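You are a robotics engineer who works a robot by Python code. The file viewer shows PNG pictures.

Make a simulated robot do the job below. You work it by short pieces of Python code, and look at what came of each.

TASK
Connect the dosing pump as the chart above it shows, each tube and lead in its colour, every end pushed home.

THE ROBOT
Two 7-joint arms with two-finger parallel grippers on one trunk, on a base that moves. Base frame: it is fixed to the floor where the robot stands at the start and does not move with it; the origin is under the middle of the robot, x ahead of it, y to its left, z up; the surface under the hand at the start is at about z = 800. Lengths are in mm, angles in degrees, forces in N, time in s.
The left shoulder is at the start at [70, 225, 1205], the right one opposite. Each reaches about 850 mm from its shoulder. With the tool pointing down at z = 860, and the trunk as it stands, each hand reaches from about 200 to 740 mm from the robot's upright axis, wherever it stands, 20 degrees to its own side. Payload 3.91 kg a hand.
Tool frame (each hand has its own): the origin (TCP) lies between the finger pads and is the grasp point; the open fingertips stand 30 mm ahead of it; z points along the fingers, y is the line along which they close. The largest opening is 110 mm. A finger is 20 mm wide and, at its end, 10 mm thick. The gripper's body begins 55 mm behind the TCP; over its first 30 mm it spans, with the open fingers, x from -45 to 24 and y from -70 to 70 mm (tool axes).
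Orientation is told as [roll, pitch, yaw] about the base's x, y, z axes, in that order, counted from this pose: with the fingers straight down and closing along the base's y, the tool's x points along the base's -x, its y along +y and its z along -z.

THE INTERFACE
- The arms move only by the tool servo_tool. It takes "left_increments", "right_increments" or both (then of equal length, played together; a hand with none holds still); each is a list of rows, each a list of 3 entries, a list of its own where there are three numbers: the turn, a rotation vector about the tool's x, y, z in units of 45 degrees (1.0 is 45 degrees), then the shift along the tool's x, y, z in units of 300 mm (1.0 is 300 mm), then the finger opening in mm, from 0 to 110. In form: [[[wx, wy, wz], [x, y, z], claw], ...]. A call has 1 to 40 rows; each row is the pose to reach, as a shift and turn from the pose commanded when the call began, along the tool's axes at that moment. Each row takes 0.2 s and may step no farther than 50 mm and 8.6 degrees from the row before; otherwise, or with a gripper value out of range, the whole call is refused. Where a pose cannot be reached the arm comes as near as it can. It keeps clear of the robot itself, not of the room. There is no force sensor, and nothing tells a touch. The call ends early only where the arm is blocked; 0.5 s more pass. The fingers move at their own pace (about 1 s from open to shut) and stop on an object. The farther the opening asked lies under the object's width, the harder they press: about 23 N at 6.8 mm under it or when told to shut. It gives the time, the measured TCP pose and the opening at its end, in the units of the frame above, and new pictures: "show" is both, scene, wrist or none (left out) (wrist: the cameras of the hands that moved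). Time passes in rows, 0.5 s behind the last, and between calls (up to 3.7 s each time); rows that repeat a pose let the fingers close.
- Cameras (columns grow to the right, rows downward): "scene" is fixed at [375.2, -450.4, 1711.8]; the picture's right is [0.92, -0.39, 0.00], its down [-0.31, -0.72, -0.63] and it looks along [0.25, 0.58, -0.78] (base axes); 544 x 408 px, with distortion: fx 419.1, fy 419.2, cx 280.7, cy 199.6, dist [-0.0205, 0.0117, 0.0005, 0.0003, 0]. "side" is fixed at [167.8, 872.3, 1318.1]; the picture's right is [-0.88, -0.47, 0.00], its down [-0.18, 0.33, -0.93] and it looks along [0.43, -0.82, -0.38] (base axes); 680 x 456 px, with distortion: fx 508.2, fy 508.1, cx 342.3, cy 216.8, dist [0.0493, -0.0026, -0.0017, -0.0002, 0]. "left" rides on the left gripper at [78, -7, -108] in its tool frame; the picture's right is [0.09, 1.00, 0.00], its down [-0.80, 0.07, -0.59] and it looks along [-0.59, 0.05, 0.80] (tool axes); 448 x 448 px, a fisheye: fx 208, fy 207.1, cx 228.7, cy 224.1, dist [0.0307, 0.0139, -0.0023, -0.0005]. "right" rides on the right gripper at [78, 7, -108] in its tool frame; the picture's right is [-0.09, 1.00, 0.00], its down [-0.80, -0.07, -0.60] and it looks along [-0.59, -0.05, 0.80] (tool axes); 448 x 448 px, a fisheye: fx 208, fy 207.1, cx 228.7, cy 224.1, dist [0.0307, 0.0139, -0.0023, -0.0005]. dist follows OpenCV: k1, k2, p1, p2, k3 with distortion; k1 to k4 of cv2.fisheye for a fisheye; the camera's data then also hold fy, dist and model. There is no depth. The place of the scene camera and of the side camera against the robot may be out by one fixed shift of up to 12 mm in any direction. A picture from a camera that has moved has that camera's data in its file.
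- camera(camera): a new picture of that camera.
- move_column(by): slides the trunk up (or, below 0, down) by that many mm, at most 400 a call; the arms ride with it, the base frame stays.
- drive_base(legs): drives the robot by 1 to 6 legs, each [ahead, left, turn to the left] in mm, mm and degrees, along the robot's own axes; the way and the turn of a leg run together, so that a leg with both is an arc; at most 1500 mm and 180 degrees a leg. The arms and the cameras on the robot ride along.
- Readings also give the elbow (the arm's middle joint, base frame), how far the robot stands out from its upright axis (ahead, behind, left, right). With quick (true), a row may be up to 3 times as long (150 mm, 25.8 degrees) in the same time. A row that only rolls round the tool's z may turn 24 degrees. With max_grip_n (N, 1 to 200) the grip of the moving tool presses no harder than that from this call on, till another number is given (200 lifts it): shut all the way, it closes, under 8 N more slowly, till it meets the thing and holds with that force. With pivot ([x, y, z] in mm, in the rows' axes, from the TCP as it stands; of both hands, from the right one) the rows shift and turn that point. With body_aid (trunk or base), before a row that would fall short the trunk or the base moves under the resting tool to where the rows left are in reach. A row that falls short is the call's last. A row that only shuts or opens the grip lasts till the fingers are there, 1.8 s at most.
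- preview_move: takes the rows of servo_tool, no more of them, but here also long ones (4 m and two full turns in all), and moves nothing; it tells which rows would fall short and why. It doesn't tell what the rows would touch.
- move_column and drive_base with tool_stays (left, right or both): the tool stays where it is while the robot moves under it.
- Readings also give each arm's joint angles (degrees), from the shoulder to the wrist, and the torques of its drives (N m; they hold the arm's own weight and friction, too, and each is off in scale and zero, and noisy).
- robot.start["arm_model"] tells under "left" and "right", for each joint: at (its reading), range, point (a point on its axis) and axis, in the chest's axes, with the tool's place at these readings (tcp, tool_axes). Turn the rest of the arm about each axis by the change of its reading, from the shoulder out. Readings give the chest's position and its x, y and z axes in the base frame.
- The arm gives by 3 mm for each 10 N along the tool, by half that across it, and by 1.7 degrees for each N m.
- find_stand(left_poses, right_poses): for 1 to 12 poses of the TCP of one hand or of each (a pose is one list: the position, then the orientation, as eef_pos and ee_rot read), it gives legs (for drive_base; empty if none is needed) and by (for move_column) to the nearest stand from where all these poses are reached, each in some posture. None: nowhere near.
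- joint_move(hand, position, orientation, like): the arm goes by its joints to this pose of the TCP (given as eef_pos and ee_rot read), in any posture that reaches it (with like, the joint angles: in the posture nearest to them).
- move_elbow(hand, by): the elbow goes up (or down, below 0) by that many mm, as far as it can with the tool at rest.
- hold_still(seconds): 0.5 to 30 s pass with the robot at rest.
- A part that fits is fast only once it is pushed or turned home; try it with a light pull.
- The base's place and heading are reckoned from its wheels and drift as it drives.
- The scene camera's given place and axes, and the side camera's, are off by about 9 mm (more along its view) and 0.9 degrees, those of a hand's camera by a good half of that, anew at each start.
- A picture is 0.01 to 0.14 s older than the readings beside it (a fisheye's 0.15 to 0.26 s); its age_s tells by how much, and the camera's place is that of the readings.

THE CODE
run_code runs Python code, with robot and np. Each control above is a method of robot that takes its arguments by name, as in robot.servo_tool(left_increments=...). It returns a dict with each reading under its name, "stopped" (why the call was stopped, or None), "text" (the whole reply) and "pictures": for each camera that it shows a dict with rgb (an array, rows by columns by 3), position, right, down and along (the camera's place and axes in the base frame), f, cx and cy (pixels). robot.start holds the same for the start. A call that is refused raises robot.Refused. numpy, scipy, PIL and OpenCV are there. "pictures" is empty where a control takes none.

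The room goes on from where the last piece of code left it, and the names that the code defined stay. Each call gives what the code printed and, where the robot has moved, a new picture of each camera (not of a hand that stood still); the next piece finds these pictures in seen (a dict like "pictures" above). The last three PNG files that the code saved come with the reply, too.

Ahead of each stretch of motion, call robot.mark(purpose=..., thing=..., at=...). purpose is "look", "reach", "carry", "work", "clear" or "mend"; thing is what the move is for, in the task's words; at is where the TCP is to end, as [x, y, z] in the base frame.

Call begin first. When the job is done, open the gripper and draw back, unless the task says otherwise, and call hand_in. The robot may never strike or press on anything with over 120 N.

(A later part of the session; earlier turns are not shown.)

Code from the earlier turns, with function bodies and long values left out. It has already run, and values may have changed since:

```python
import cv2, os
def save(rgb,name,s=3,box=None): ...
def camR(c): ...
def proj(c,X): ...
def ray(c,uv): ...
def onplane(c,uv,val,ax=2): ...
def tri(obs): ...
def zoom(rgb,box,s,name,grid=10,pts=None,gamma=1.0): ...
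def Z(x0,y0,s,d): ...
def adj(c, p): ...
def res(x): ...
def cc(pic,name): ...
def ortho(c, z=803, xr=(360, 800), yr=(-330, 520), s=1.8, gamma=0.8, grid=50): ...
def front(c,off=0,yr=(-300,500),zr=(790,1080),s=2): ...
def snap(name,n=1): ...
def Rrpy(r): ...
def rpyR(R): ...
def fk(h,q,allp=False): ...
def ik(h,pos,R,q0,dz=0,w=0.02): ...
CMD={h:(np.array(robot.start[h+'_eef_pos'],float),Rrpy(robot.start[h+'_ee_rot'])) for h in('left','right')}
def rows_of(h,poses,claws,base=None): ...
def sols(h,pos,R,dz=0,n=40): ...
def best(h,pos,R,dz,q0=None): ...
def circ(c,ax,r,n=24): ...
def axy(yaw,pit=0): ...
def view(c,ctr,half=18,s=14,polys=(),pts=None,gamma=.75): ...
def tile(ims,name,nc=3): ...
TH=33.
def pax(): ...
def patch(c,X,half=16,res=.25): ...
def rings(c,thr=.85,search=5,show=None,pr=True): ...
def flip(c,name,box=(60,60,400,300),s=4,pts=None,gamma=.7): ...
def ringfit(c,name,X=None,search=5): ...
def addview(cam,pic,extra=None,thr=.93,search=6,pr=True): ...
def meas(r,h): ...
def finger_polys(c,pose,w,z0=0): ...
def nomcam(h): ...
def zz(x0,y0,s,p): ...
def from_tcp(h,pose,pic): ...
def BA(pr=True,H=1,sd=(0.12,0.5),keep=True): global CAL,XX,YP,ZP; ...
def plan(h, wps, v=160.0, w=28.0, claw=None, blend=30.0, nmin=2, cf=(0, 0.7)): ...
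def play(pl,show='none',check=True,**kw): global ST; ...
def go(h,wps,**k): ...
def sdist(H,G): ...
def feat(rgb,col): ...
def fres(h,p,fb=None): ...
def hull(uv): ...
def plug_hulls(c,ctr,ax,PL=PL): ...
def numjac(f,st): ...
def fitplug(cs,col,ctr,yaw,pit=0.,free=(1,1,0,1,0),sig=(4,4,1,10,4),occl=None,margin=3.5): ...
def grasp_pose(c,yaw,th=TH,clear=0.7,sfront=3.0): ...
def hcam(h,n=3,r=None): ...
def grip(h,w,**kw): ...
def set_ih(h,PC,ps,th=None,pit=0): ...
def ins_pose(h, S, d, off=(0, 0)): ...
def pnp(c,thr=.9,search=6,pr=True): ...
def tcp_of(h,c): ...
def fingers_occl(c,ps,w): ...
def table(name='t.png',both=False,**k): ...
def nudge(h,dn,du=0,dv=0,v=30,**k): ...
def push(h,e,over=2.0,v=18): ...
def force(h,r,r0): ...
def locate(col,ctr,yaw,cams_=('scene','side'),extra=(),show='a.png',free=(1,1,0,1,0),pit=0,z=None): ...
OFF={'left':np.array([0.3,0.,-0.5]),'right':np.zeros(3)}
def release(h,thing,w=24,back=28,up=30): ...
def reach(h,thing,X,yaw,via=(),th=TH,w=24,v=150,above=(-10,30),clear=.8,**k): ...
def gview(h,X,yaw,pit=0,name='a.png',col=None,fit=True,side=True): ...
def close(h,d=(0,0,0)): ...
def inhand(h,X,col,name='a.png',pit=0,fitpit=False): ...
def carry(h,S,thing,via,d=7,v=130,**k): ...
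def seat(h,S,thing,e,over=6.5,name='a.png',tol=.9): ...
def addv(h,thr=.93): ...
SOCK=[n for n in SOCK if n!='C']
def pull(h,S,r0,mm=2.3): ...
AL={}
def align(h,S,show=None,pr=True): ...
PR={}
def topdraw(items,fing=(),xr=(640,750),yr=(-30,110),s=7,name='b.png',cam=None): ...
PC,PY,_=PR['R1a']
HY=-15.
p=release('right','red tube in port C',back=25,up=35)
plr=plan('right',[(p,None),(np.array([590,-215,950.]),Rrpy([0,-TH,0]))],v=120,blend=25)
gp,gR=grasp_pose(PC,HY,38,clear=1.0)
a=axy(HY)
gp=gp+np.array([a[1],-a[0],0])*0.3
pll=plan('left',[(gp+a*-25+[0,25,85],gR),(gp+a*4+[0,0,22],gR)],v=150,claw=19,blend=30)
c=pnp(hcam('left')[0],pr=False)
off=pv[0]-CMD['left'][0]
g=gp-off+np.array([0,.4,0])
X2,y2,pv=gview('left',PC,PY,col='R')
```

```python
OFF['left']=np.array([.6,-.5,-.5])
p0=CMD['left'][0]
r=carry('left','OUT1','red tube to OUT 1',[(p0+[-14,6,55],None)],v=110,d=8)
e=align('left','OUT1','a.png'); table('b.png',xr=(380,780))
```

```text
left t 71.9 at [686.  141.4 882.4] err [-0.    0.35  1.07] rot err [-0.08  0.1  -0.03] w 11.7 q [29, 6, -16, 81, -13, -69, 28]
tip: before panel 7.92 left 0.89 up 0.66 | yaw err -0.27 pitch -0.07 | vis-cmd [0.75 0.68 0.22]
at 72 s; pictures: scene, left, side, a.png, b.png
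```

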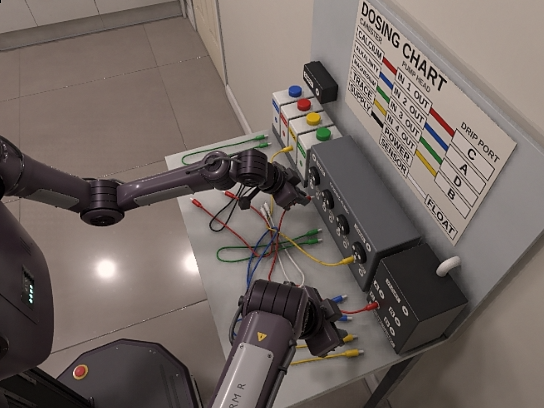

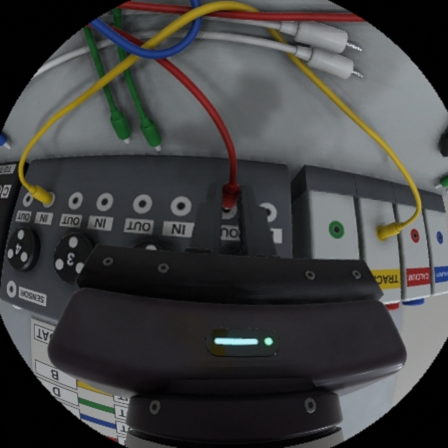

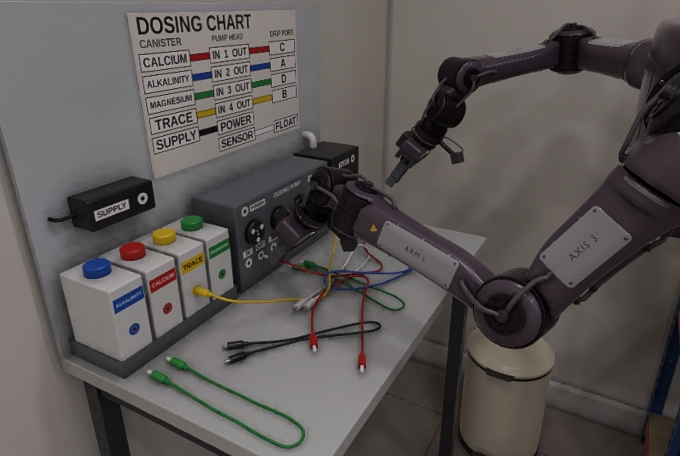

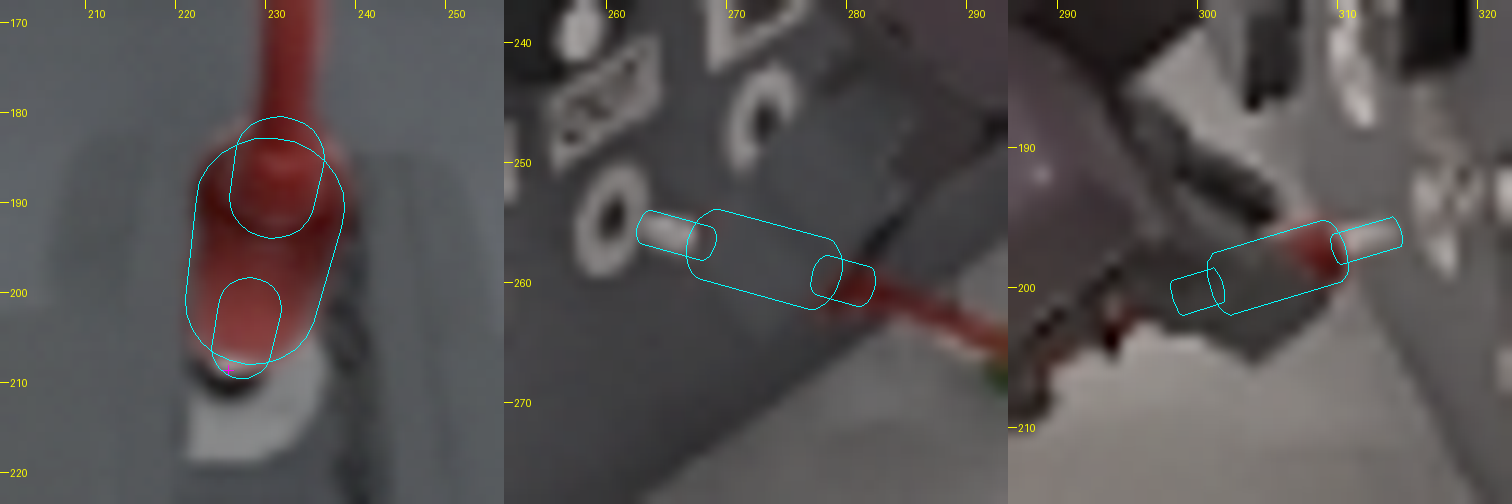

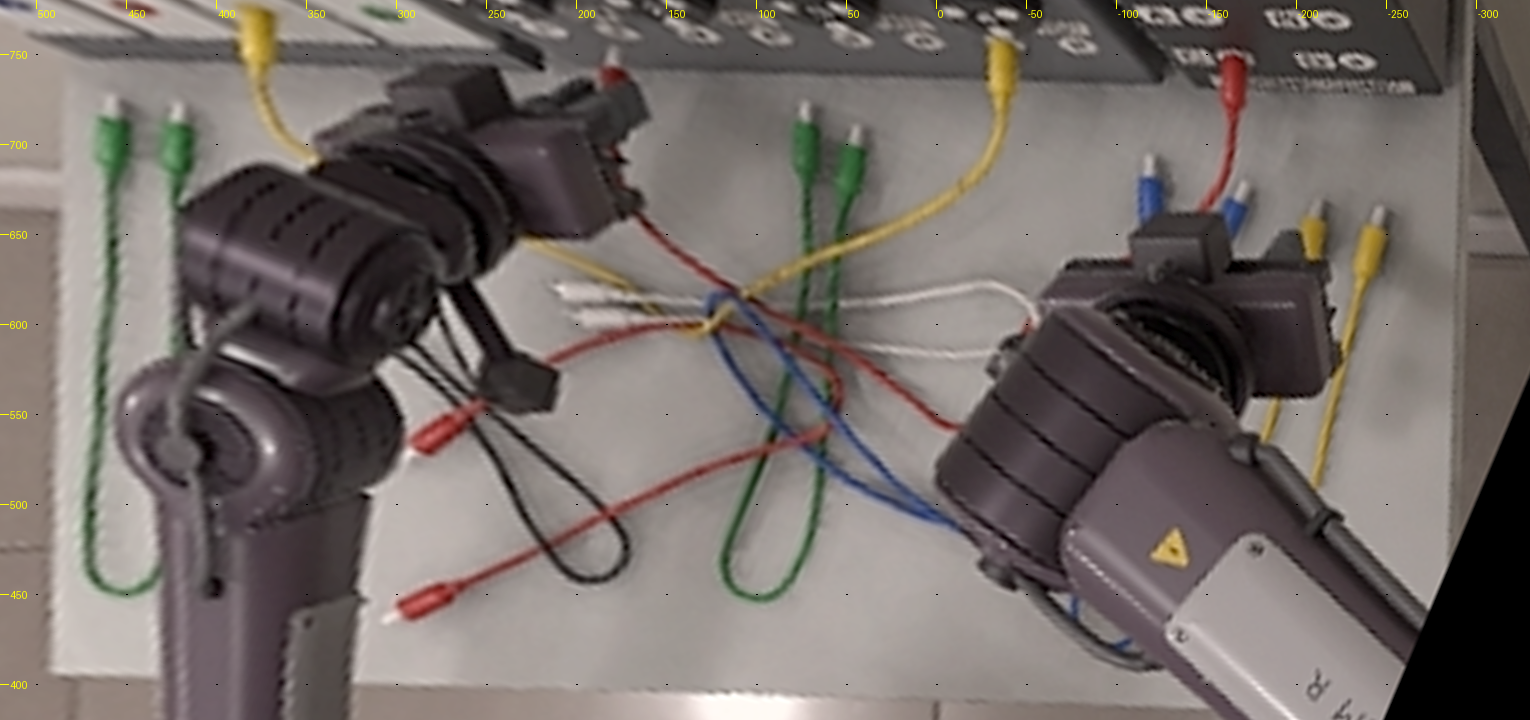

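```python
e[1]-=.4
e1,r0=seat('left','OUT1','red tube in OUT 1',e)
if e1[0]<-11.5: e2=pull('left','OUT1',r0); SOCK=[n for n in SOCK if n!='OUT1']
flip(hcam('right')[0],'b.png',(150,0,448,230),5)
```

```text
left t 73.8 at [706.7 140.6 881.4] err [-5.7   0.88  0.73] rot err [ 0.03  0.79 -0.07] w 11.6 q [34, 5, -16, 73, -13, -68, 27]
tip: before panel -13.19 left 0.10 up -0.60 | yaw err -0.21 pitch -0.78 | vis-cmd [-4.27  0.43  0.17]
push force [10.16 -1.89  0.02]
left t 74.4 at [706.5 140.6 881.2] err [1.41 0.65 0.53] rot err [-0.07  0.3   0.07] w 11.6 q [33, 5, -17, 75, -13, -68, 27]
tip: before panel -13.26 left 0.06 up -0.49 | yaw err -0.14 pitch -0.28 | vis-cmd [ 2.89  0.11 -0.11]
pulled by 7.3, give 2.2, force [-0.33 -1.92  0.7 ] moved out -0.07
at 74 s; pictures: scene, left, side, a.png, b.png
```

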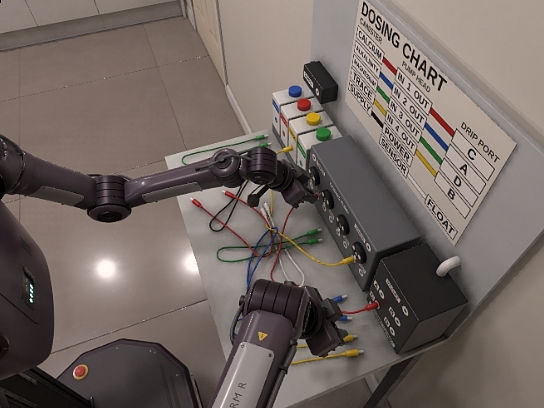

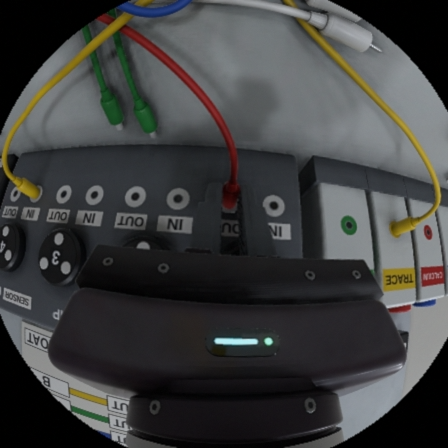

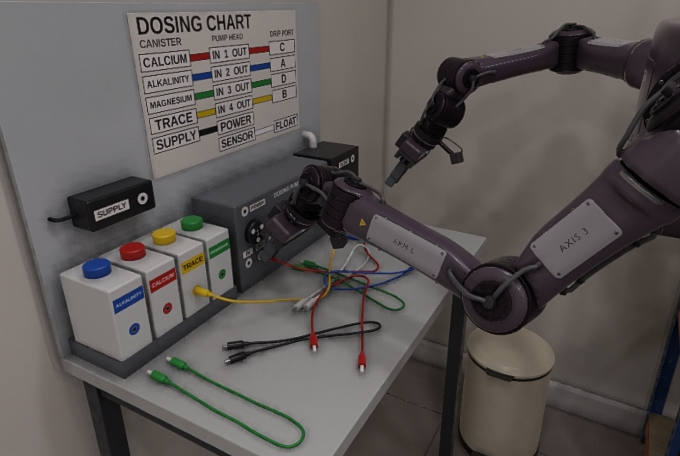

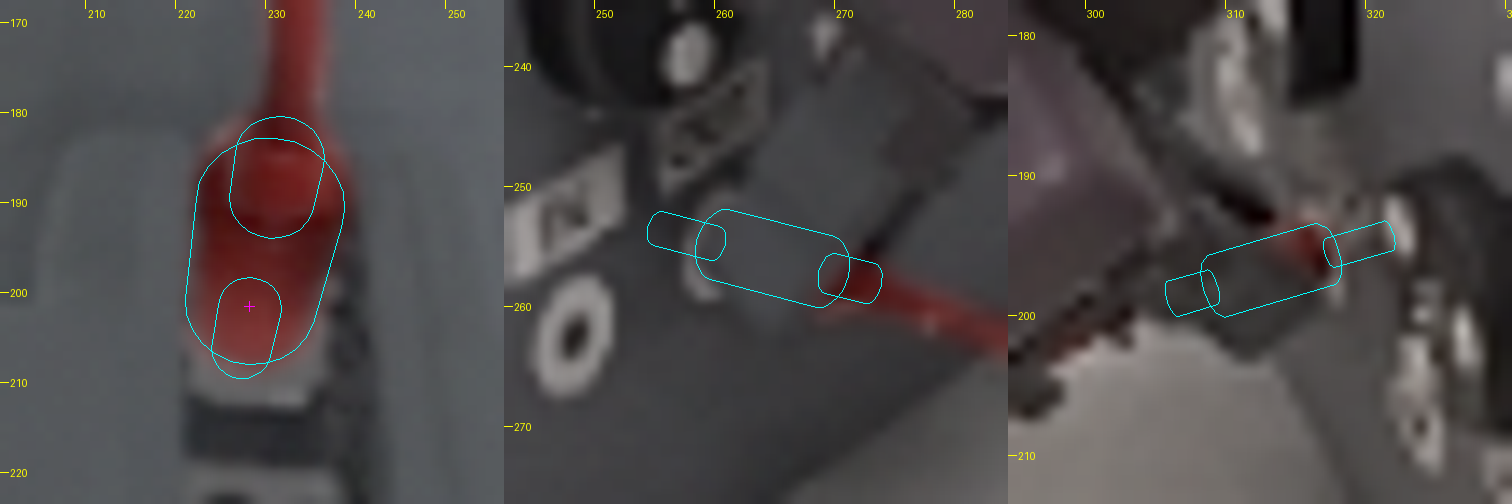

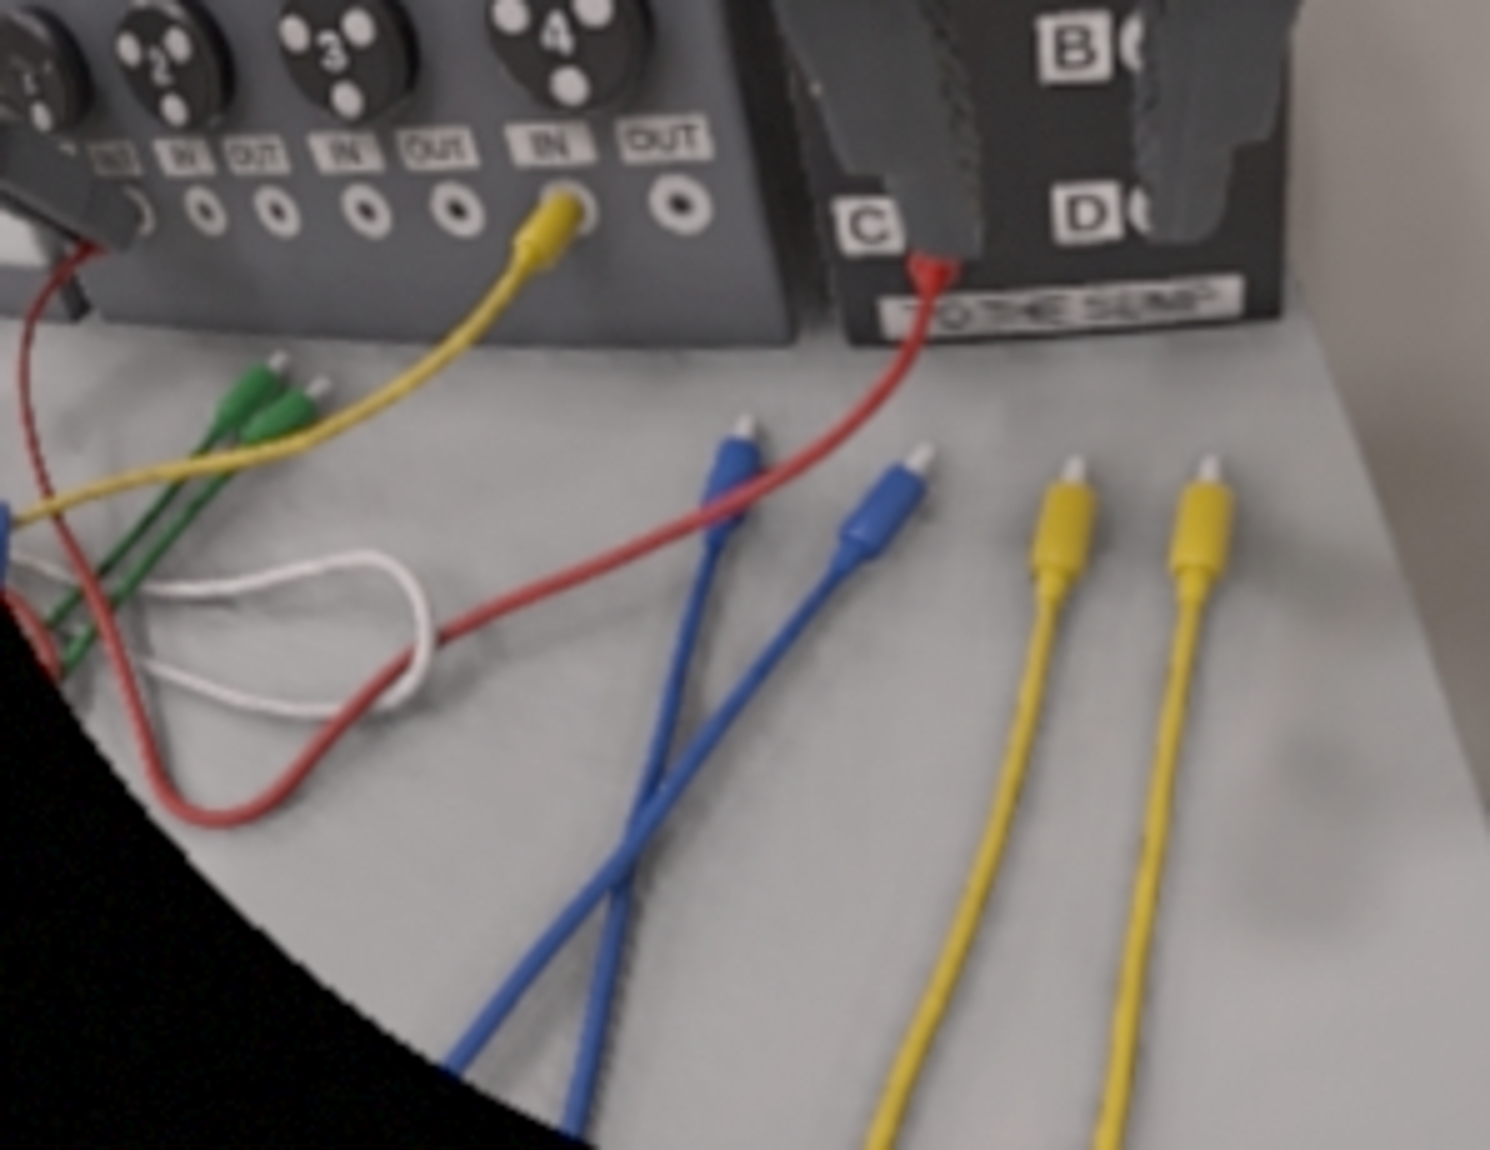

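```python
def score(c,col):
    f=feat(c['rgb'],col); k={'Y':.16,'R':.15,'G':.1,'B':.12}.get(col)
    if k: return np.clip(f/k,0,1.6).astype(np.float32)
    g=c['rgb'].astype(np.float32).mean(2); bg=cv2.medianBlur(g.astype(np.uint8),15).astype(np.float32)
    return np.clip((g-bg)/14 if col=='W' else (bg-g)/50,0,1.6)
def slices(cs,col,vals,ax=1,r1=(400,745),zr=(798,900),thr=.6):
    S=[score(c,col) for c in cs]; a=np.arange(*r1,1.); z=np.arange(*zr,1.); A,Zz=np.meshgrid(a,z); out={}
    from scipy import ndimage as ni
    for v in vals:
        pts=np.stack([A.ravel(),np.full(A.size,v),Zz.ravel()] if ax==1 else [np.full(A.size,v),A.ravel(),Zz.ravel()],1); m=None
        for c,s in zip(cs,S):
            uv=proj(c,pts).astype(np.float32).reshape(A.shape+(2,)); t=cv2.remap(s,uv[...,0],uv[...,1],cv2.INTER_LINEAR); m=t if m is None else np.minimum(m,t)
        L,n=ni.label(m>thr); out[v]=[(int(round(r1[0]+cm[1])),int(round(zr[0]+cm[0]))) for cm in ni.center_of_mass(m,L,range(1,n+1))] if n else []
    print(col,out); return out
cr=pnp(hcam('right')[0],pr=False); cl=pnp(hcam('left')[0],pr=False); s2=cc(snap('scene',3)[0],'scene'); s_=cc(snap('side',3)[0],'side')
slices([s2,cl],'Y',range(-60,101,20),r1=(580,740)); slices([s2,cr],'R',range(-170,121,20),r1=(520,720)); slices([s2,cr],'W',range(-60,41,10),r1=(560,650))
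for n in('G2b','G2a'): PR[n]=locate(n[0],PR[n][0],PR[n][1],('scene',),[cl],show=None)
topdraw([PR[n][:2] for n in('G2b','G2a')],[(PR['G2b'][0],-6,18)],xr=(560,750),yr=(-100,130),s=5)
```

```text
Y {-60: [(715, 856)], -40: [(667, 843)], -20: [(661, 824), (657, 836)], 0: [(649, 831), (645, 845)], 20: [(640, 831)], 40: [(633, 830)], 60: [(626, 825)], 80: [(616, 827)], 100: []}
R {-170: [(693, 830)], -150: [(569, 890)], -130: [(593, 860), (586, 865)], -110: [], -90: [], -70: [(711, 866)], -50: [(600, 805), (597, 807), (719, 846), (538, 869), (533, 893)], -30: [(543, 840), (542, 879)], -10: [(549, 812), (553, 835), (552, 862)], 10: [(565, 822), (580, 874), (582, 884)], 30: [(582, 829), (561, 840), (564, 849)], 50: [(595, 824), (572, 825)], 70: [(582, 811), (606, 818)], 90: [(620, 821)], 110: [(597, 801), (634, 825), (646, 854)]}
W {-60: [(603, 823), (591, 817), (581, 820), (573, 867), (601, 879), (561, 899)], -50: [(611, 813), (594, 801), (590, 805), (568, 831), (611, 835), (569, 867), (601, 875), (599, 883), (564, 893), (594, 897)], -40: [(619, 800), (581, 810), (578, 813), (566, 817), (616, 825), (564, 837), (612, 833), (572, 860), (571, 862), (569, 866), (604, 869), (601, 873), (597, 877), (565, 885), (596, 889), (563, 891), (562, 893), (563, 898)], -30: [(586, 803), (568, 807), (561, 808), (620, 818), (616, 824), (573, 857), (570, 862), (643, 869), (603, 867), (599, 871), (569, 872), (567, 878), (566, 880), (566, 885), (573, 893), (565, 895)], -20: [(570, 799), (583, 803), (580, 811), (613, 824), (574, 841), (647, 853), (572, 858), (601, 866), (598, 870), (569, 877), (578, 873), (574, 891)], -10: [(583, 804), (614, 819), (576, 836), (572, 858), (572, 866), (631, 872), (578, 873), (572, 875), (579, 883)], 0: [(583, 804), (614, 815), (610, 821), (582, 824), (578, 833), (647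, 835), (641, 846), (576, 851), (598, 858), (576, 859), (582, 865), (587, 858), (560, 862), (630, 866), (562, 874), (583, 875), (591, 894)], 10: [(584, 804), (613, 812), (581, 813), (580, 816), (590, 816), (608, 818), (579, 819), (582, 824), (560, 829), (643, 833), (561, 833), (589, 835), (605, 834), (565, 845), (580, 844), (592, 844), (579, 845), (600, 852), (586, 855), (563, 856), (633, 856), (567, 866), (560, 865), (594, 870), (573, 877), (618, 885), (614, 896), (607, 899)], 20: [(563, 815), (585, 804), (612, 810), (585, 816), (590, 818), (595, 826), (639, 833), (560, 830), (581, 829), (571, 837), (588, 837), (561, 842), (634, 838), (602, 845), (568, 849), (577, 861), (597, 862), (582, 870), (608, 896)], 30: [(567, 809), (588, 802), (596, 806), (617, 800), (612, 808), (589, 805), (599, 820), (562, 822), (642, 825), (636, 832), (575, 830), (603, 830), (605, 838), (581, 844), (571, 840), (600, 844), (585, 855), (578, 858), (576, 861), (586, 864), (609, 882), (597, 890), (608, 888), (603, 896)], 40: [(573, 804), (599, 801), (612, 805), (587, 823), (635, 831), (632, 833), (581, 848), (589, 848), (608, 852), (605, 853), (604, 854), (602, 885)]}
plug [685.19  45.33 805.41] yaw -6.5 pitch 0.0 err 0.25
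plug [697.55  69.9  805.41] yaw 1.9 pitch 0.0 err 0.35
at 74 s; pictures: b.png
```

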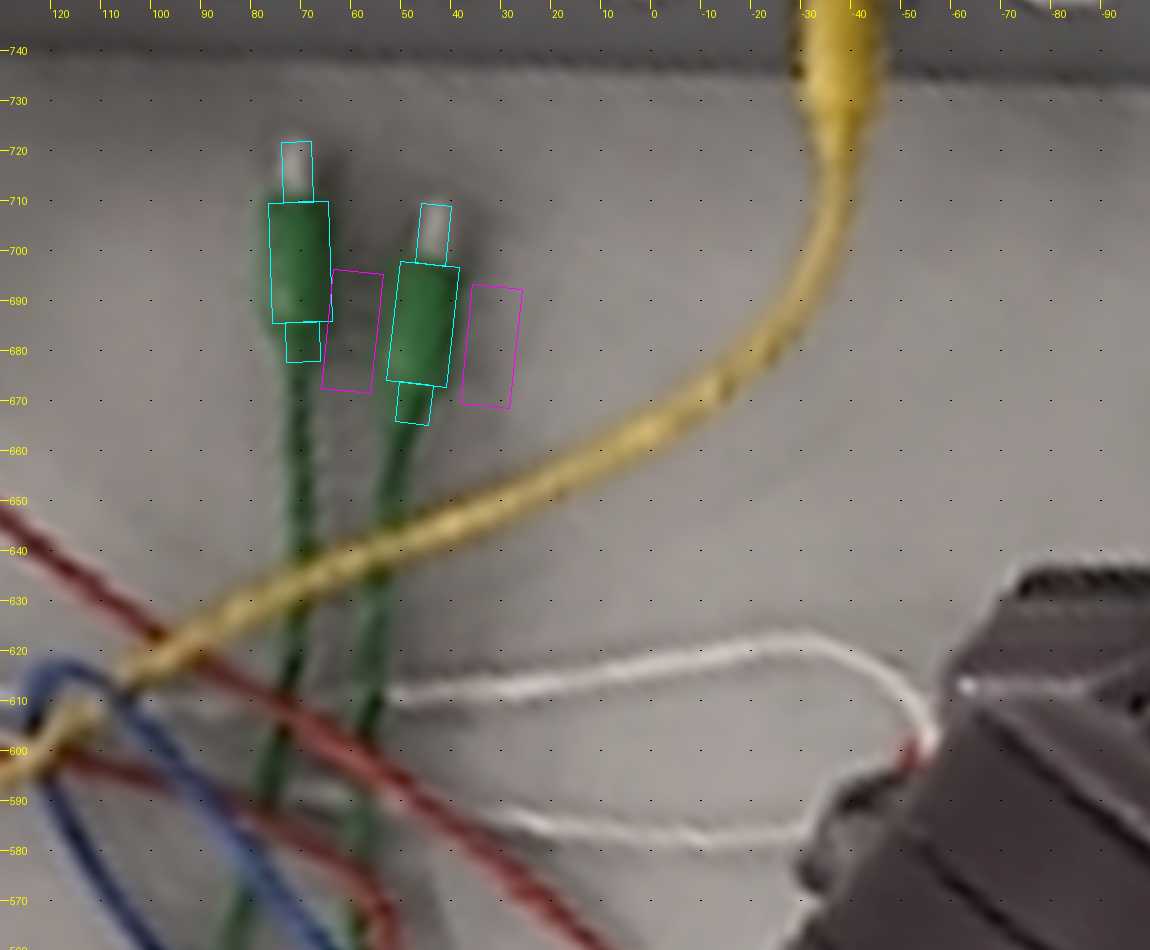

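```python
def pull(h,S,r0,mm=3.2):
    e1=align(h,S,pr=False); lag=(AL['off']-r0['_off'])@pax()[0]; d=np.clip(-lag+mm,2,12)
    r=nudge(h,-d,v=25); F2=force(h,r,r0); e2=align(h,S); print('pulled by %.1f, give %.1f, force'%(d,(AL['off']-r0['_off'])@pax()[0]),F2,'moved out %.2f'%(e2[0]-e1[0])); return e2
def at_corner(xyz,yaw,th=TH):
    R=Rrpy([0,-th,yaw]); return np.array(xyz,float)-R@np.array([10,0,30.]),R
PC,PY,_=PR['G2b']; HY=-4.
p=release('left','red tube in OUT 1',back=25,up=35)
pll=plan('left',[(p,None),(np.array([590,310,950.]),Rrpy([0,-TH,0]))],v=130,blend=25)
gp,gR=grasp_pose(PC,HY,clear=1.0); gp=gp-OFF['right']+[0,-1.2,0]
robot.mark(purpose='reach',thing='green tube, end for port D',at=[float(v) for v in gp])
plr=plan('right',[at_corner((578,0,880),HY),at_corner((624,8,813),HY),at_corner((660,42,813),HY),(gp+[-3,0,9],gR)],v=125,claw=18,blend=14)
r=play({'left':pll,'right':(plr[0]+[plr[0][-1]],plr[1]+[18])})
c=pnp(hcam('right')[0],pr=False); pv=tcp_of('right',c); print(pv[0]-CMD['right'][0])
view(c,PC,half=55,s=8,polys=finger_polys(c,pv,20)+sum([plug_hulls(c,PR[n][0],axy(PR[n][1])) for n in('G2b','G2a')],[]),gamma=.6).rotate(180).save('a.png')
```

```text
left t 75.6 at [705.6 139.5 881.8] err [ 0.51 -0.45  1.13] rot err [0.01 0.29 0.13] w 23.2 q [33, 5, -17, 75, -12, -68, 28]
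left t 80.8 at [591.  309.2 949.8] err [ 1.  -0.8 -0.2] rot err [ 0.08  0.1  -0.05] w 23.2 q [23, -7, 25, 104, -36, -93, 10]
right t 80.8 at [665.9  48.3 840.9] err [-0.2   2.47 -0.02] rot err [-0.24  0.12  0.14] w 18.6 q [81, -7, -105, 45, -55, -25, 144]
[ 0.43  1.29 -0.09]
at 82 s; pictures: scene, right, left, side, a.png
```

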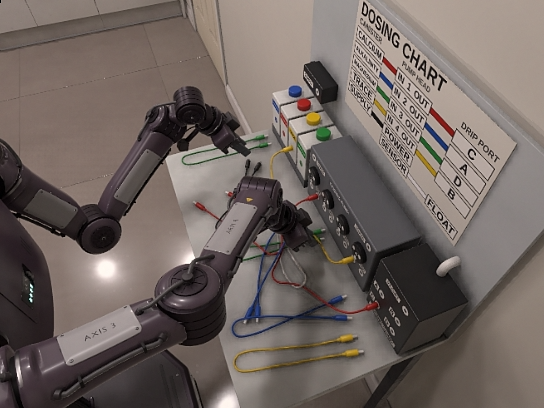

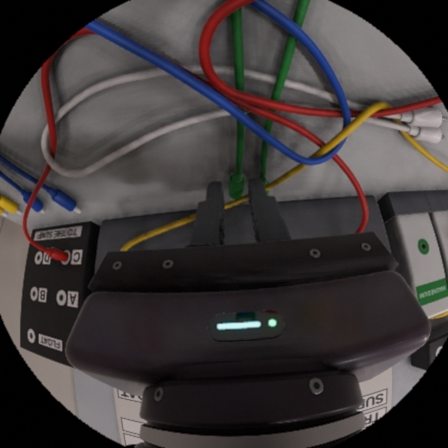

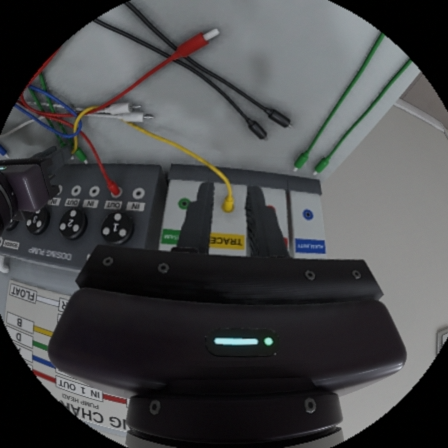

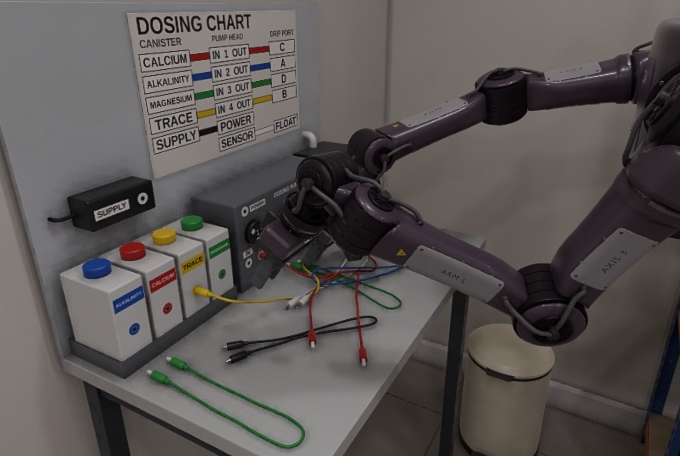

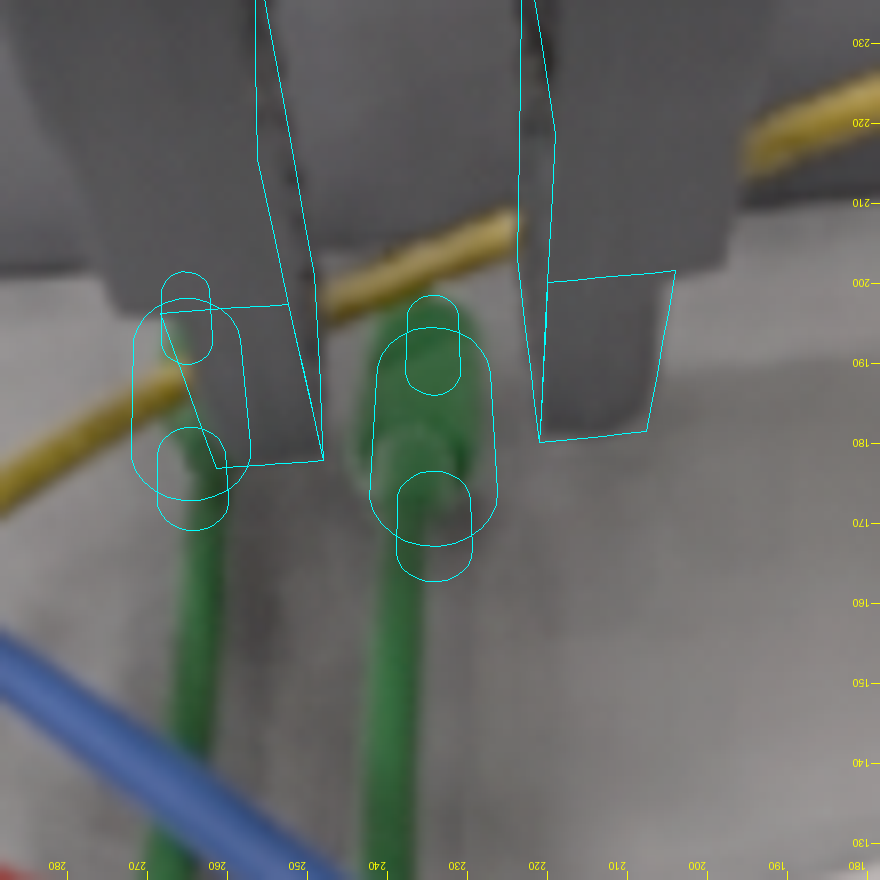

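```python
cl=pnp(hcam('left')[0],pr=False); s2=cc(snap('scene',3)[0],'scene'); s_=cc(snap('side',3)[0],'side')
X2,y2,_,er=fitplug([c],'G',PC+[10,1,0],-4,sig=(10,6,1,10,4),occl=[fingers_occl(c,pv,18.6)]); print(X2,y2,er)
Xa,ya,_,er=fitplug([cl],'G',PR['G2a'][0]+[10,0,0],0,sig=(10,6,1,10,4)); print(Xa,ya,er)
slices([c,cl],'Y',range(0,101,10),r1=(600,740)); slices([c,s2],'Y',range(-40,41,10),r1=(600,740)); print('corner',pv[0]+pv[1]@[10,0,30])
tile([view(q,X2,half=30,s=9,polys=plug_hulls(q,X2,axy(y2))+plug_hulls(q,Xa,axy(ya))+finger_polys(q,pv,20)) for q in (c,cl,s_)],'a.png',3)
```

```text
[692.2   45.72 805.41] -8.62384056496046 0.4687476087395242
[706.09  66.29 805.41] -3.8148770459071697 0.3908608912126611
Y {0: [], 10: [], 20: [], 30: [], 40: [], 50: [], 60: [], 70: [(685, 814)], 80: [(674, 815)], 90: [(660, 816)], 100: [(640, 817), (638, 818)]}
Y {-40: [(729, 824), (686, 848)], -30: [(739, 812), (737, 813), (735, 814), (693, 837), (686, 844), (679, 851)], -20: [(686, 841), (680, 847)], -10: [(694, 831), (687, 838), (681, 844)], 0: [(689, 834)], 10: [(691, 830)], 20: [], 30: [], 40: [(702, 814), (692, 822)]}
corner [674.4   46.41 810.2 ]
at 89 s; pictures: a.png
```

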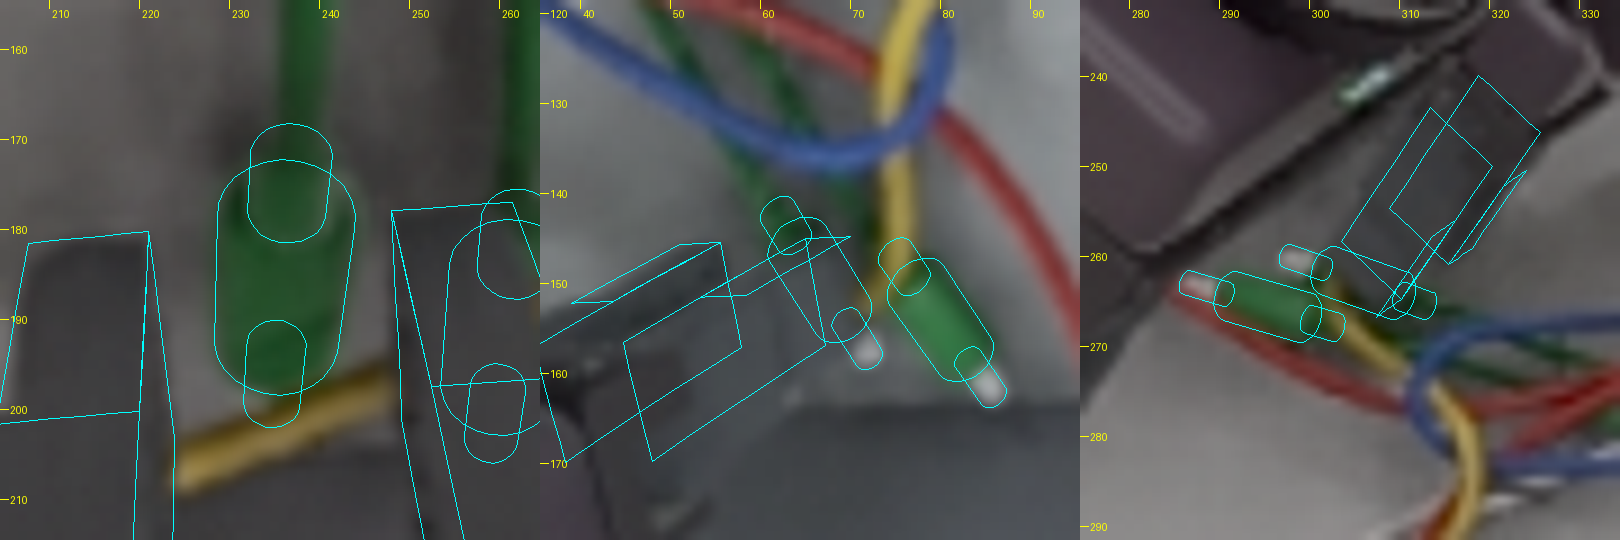

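```python
off=pv[0]-CMD['right'][0]; PC,PY=X2,y2
t1=at_corner((666,45.3,800.8),HY); r=go('right',[(t1[0]-off,t1[1])],v=25,hold=1)
c=pnp(hcam('right')[0],pr=False); pv=tcp_of('right',c); print(pv[0]-CMD['right'][0],'corner',pv[0]+pv[1]@[10,0,30])
cl=pnp(hcam('left')[0],pr=False); s_=cc(snap('side',3)[0],'side')
X2,y2,_,er=fitplug([c],'G',PC,PY,sig=(6,6,1,10,4),occl=[fingers_occl(c,pv,18.6)]); print(X2,y2,er)
tile([view(q,X2,half=30,s=9,polys=plug_hulls(q,X2,axy(y2))+finger_polys(q,pv,20)) for q in (c,cl,s_)],'a.png',3)
```

```text
right t 93.7 at [657.8  47.5 834.7] err [0.16 2.93 3.2 ] rot err [-0.1  -0.19  0.15] w 18.6 q [81, -6, -107, 48, -55, -25, 147]
[0.81 1.11 1.65] corner [666.4   45.03 802.55]
[691.57  44.06 805.41] -4.433927577308422 2.0412447743887734
at 97 s; pictures: scene, right, side, a.png
```

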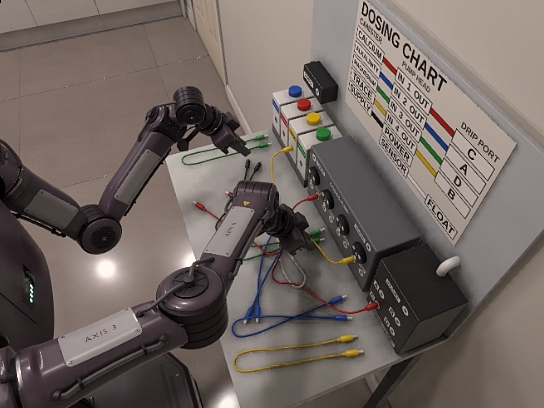

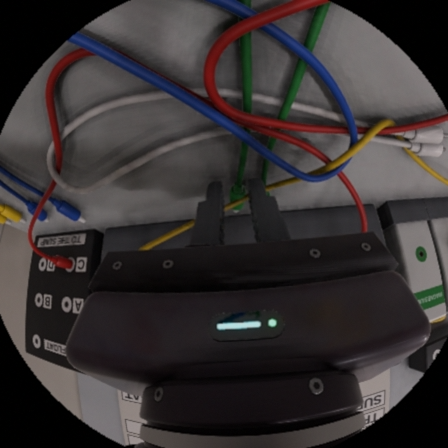

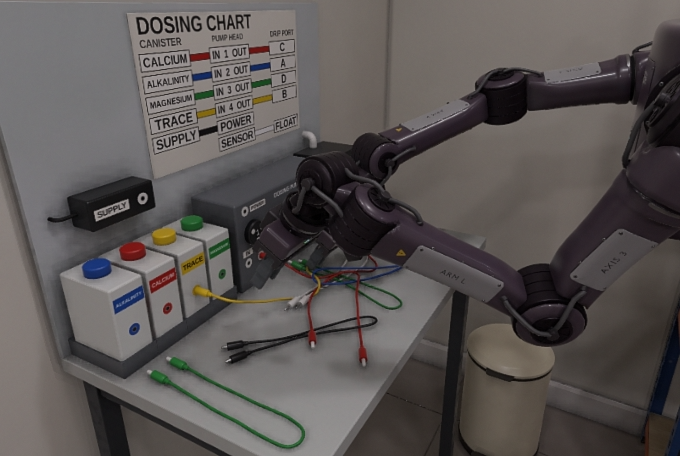

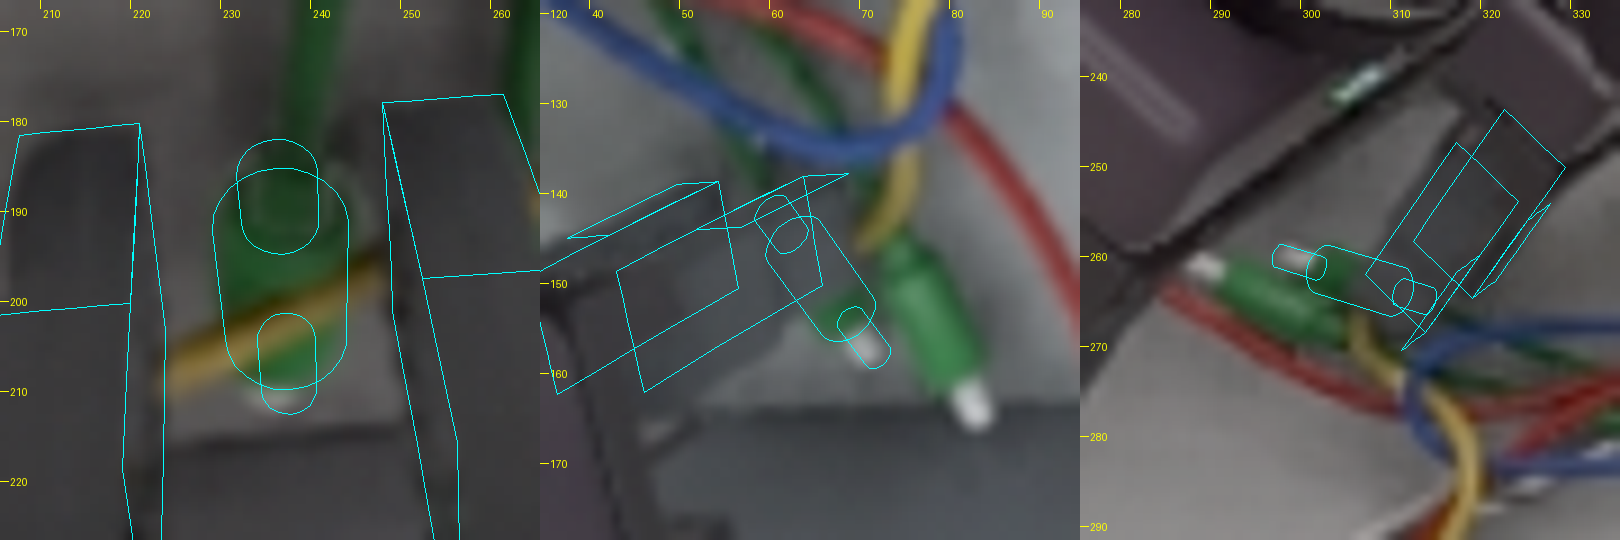

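```python
robot.mark(purpose='mend',thing='free the yellow tube from under the fingertip',at=[float(v) for v in at_corner((622,46,805),HY)[0]])
t1=at_corner((655,46,805.5),HY); t2=at_corner((620,46,806),HY); r=go('right',[(t1[0]-off,t1[1]),(t2[0]-off,t2[1])],v=50,hold=1,blend=8)
c=pnp(hcam('right')[0],pr=False); pv=tcp_of('right',c); print(pv[0]-CMD['right'][0],'corner',pv[0]+pv[1]@[10,0,30])
cl=pnp(hcam('left')[0],pr=False); s_=cc(snap('side',3)[0],'side'); s2=cc(snap('scene',3)[0],'scene')
slices([c,cl],'Y',range(20,101,10),r1=(600,740))
tile([view(q,np.array([660,50,810.]),half=50,s=5,polys=finger_polys(q,pv,20)) for q in (c,cl,s_)],'a.png',3)
```

```text
right t 99.9 at [610.8  44.6 836. ] err [-0.84 -0.67 -0.7 ] rot err [-0.16  0.11  0.09] w 18.8 q [82, 0, -105, 64, -60, -31, 155]
[ 0.08  1.16 -0.67] corner [619.56  45.77 805.41]
Y {20: [], 30: [(660, 824)], 40: [(662, 820), (656, 825)], 50: [(659, 821), (654, 825), (648, 830)], 60: [], 70: [], 80: [(637, 826)], 90: [], 100: [(621, 825)]}
at 100 s; pictures: scene, right, side, a.png
```

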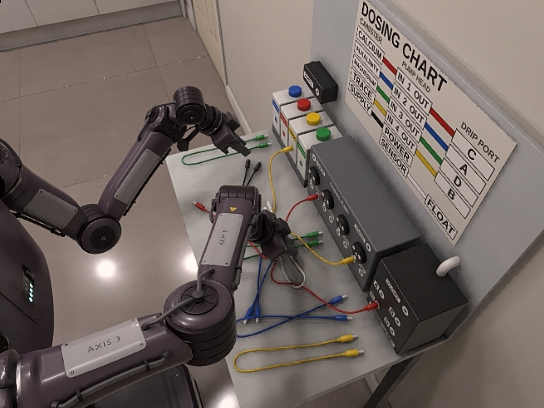

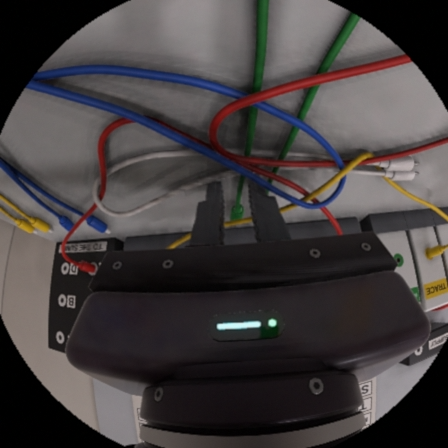

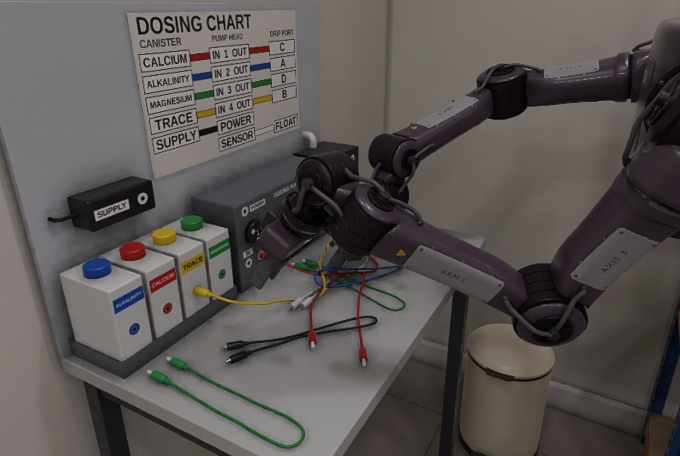

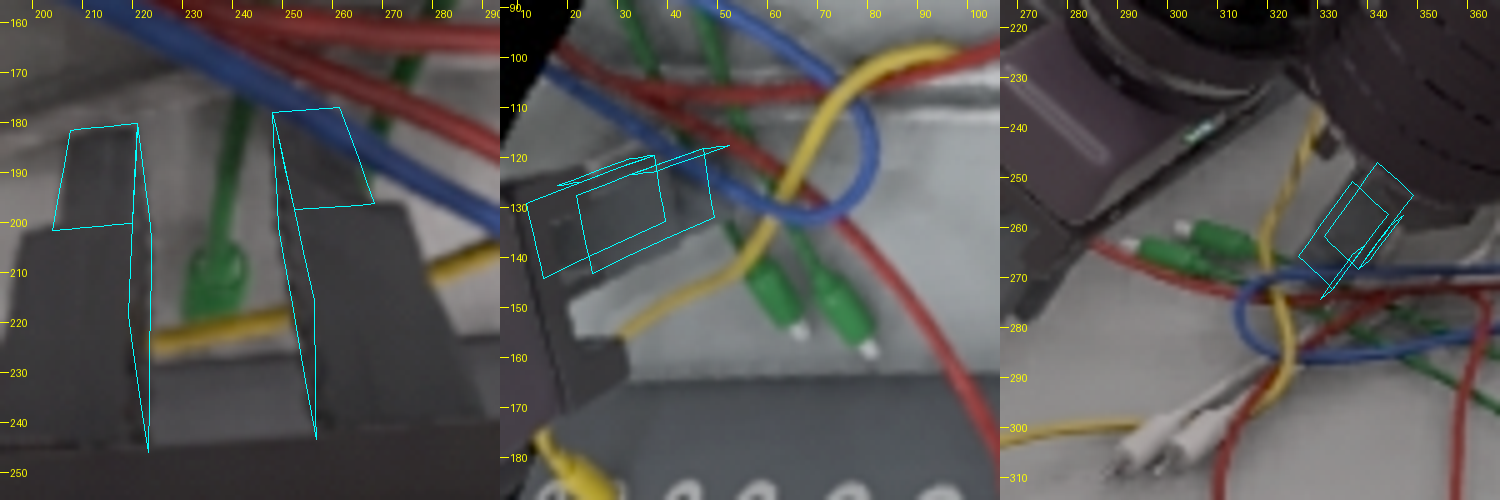

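```python
X2,y2,_,er=fitplug([cl,s2,s_],'G',(682,42,ZP),-10,sig=(10,8,1,10,4)); print(X2,y2,er)
Xa,ya,_,er=fitplug([cl,s2,s_],'G',(695,66,ZP),-4,sig=(10,8,1,10,4)); print(Xa,ya,er)
tile([view(q,X2,half=22,s=12,polys=plug_hulls(q,X2,axy(y2))+plug_hulls(q,Xa,axy(ya))) for q in (cl,s2,s_)],'a.png',3)
topdraw([(X2,y2),(Xa,ya)],[(X2,y2,18)],xr=(600,750),yr=(-30,130),s=6)
```

```text
[683.63  40.59 805.41] -7.251284467048546 0.8931012678634321
[695.08  61.66 805.41] -0.65262958194144 1.2080988405946647
at 100 s; pictures: a.png, b.png
```

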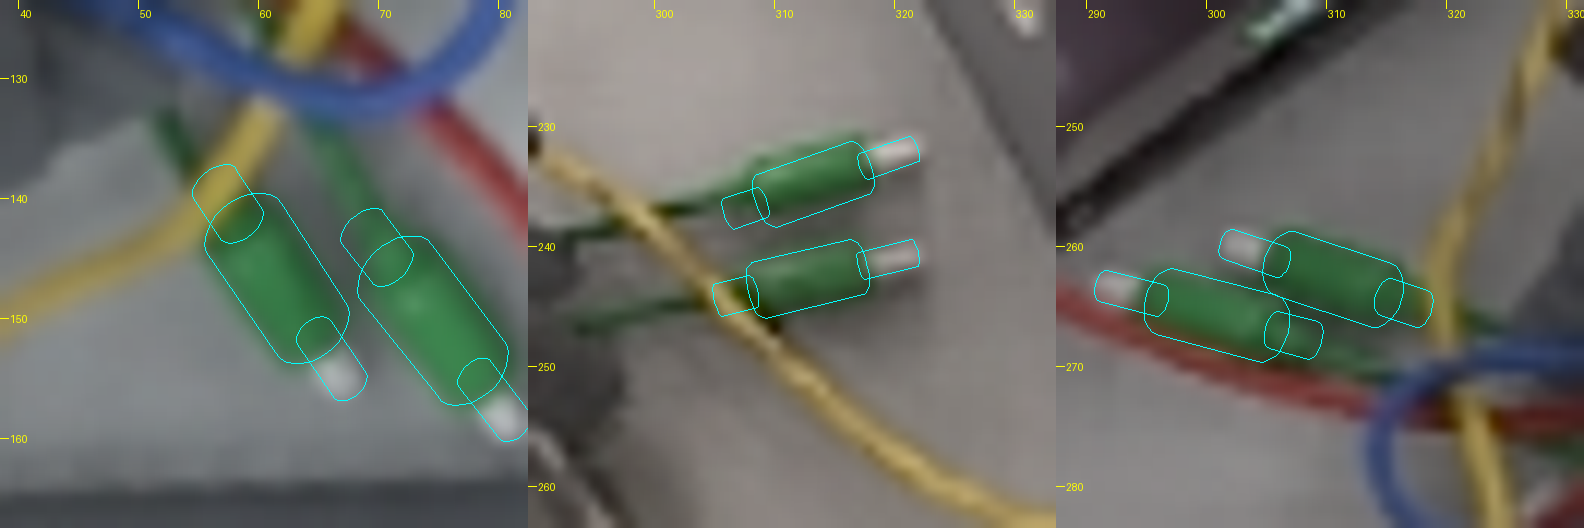

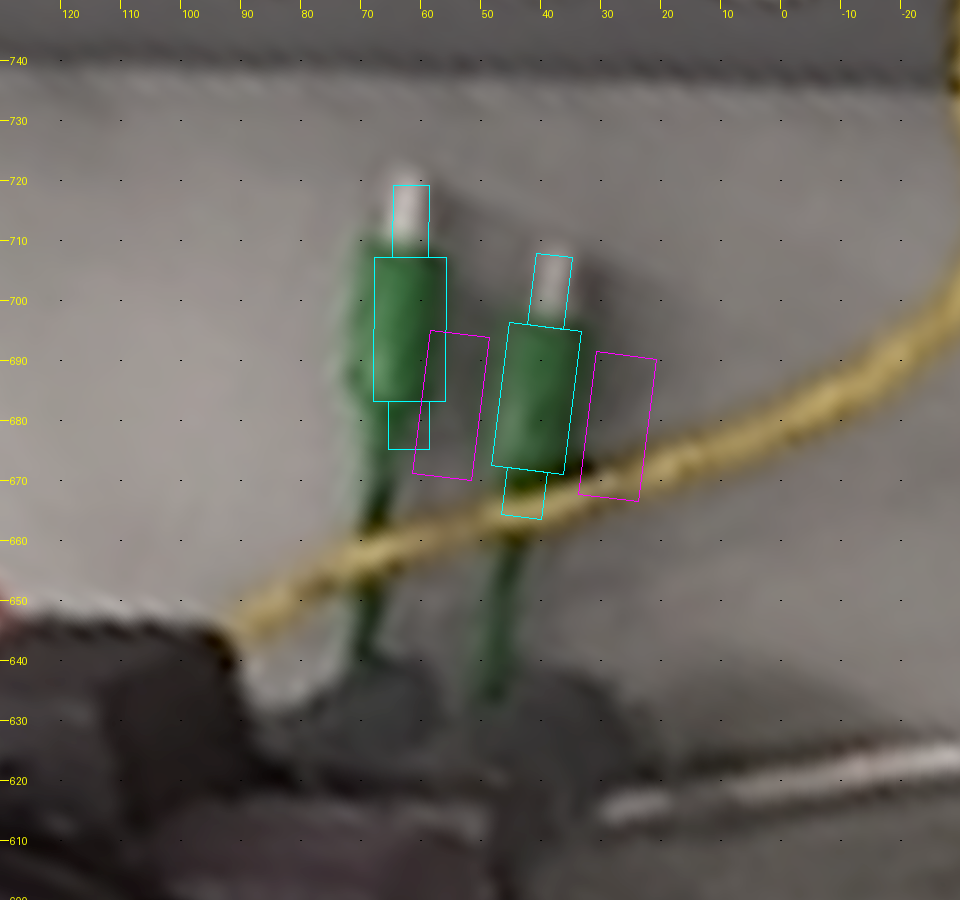

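```python
PC=np.array([683.6,40.4,ZP]); PY=HY=-7.5; off=np.array([.4,1.1,-.3])
gp,gR=grasp_pose(PC,HY,clear=1.0); gp=gp+[0,-1.2,0]
robot.mark(purpose='reach',thing='green tube, end for port D',at=[float(v) for v in gp])
r=go('right',[(gp-off-axy(HY)*32+[0,0,2.2],gR),(gp-off,gR)],v=55,hold=1,blend=10)
X2,y2,pv=gview('right',PC,PY,col='G')
```

```text
right t 102.0 at [669.7  41.6 831.8] err [2.09 1.45 0.48] rot err [0.01 0.1  0.4 ] w 18.8 q [80, -8, -105, 43, -55, -26, 146]
vis-cmd [ 1.07 -0.24 -0.57] | tip over table 0.70 | plug centre ahead of tip 17.4, left 0.9, yaw diff -1.9 | moved [10.28 -2.8   0.  ]
at 103 s; pictures: scene, right, side, a.png
```

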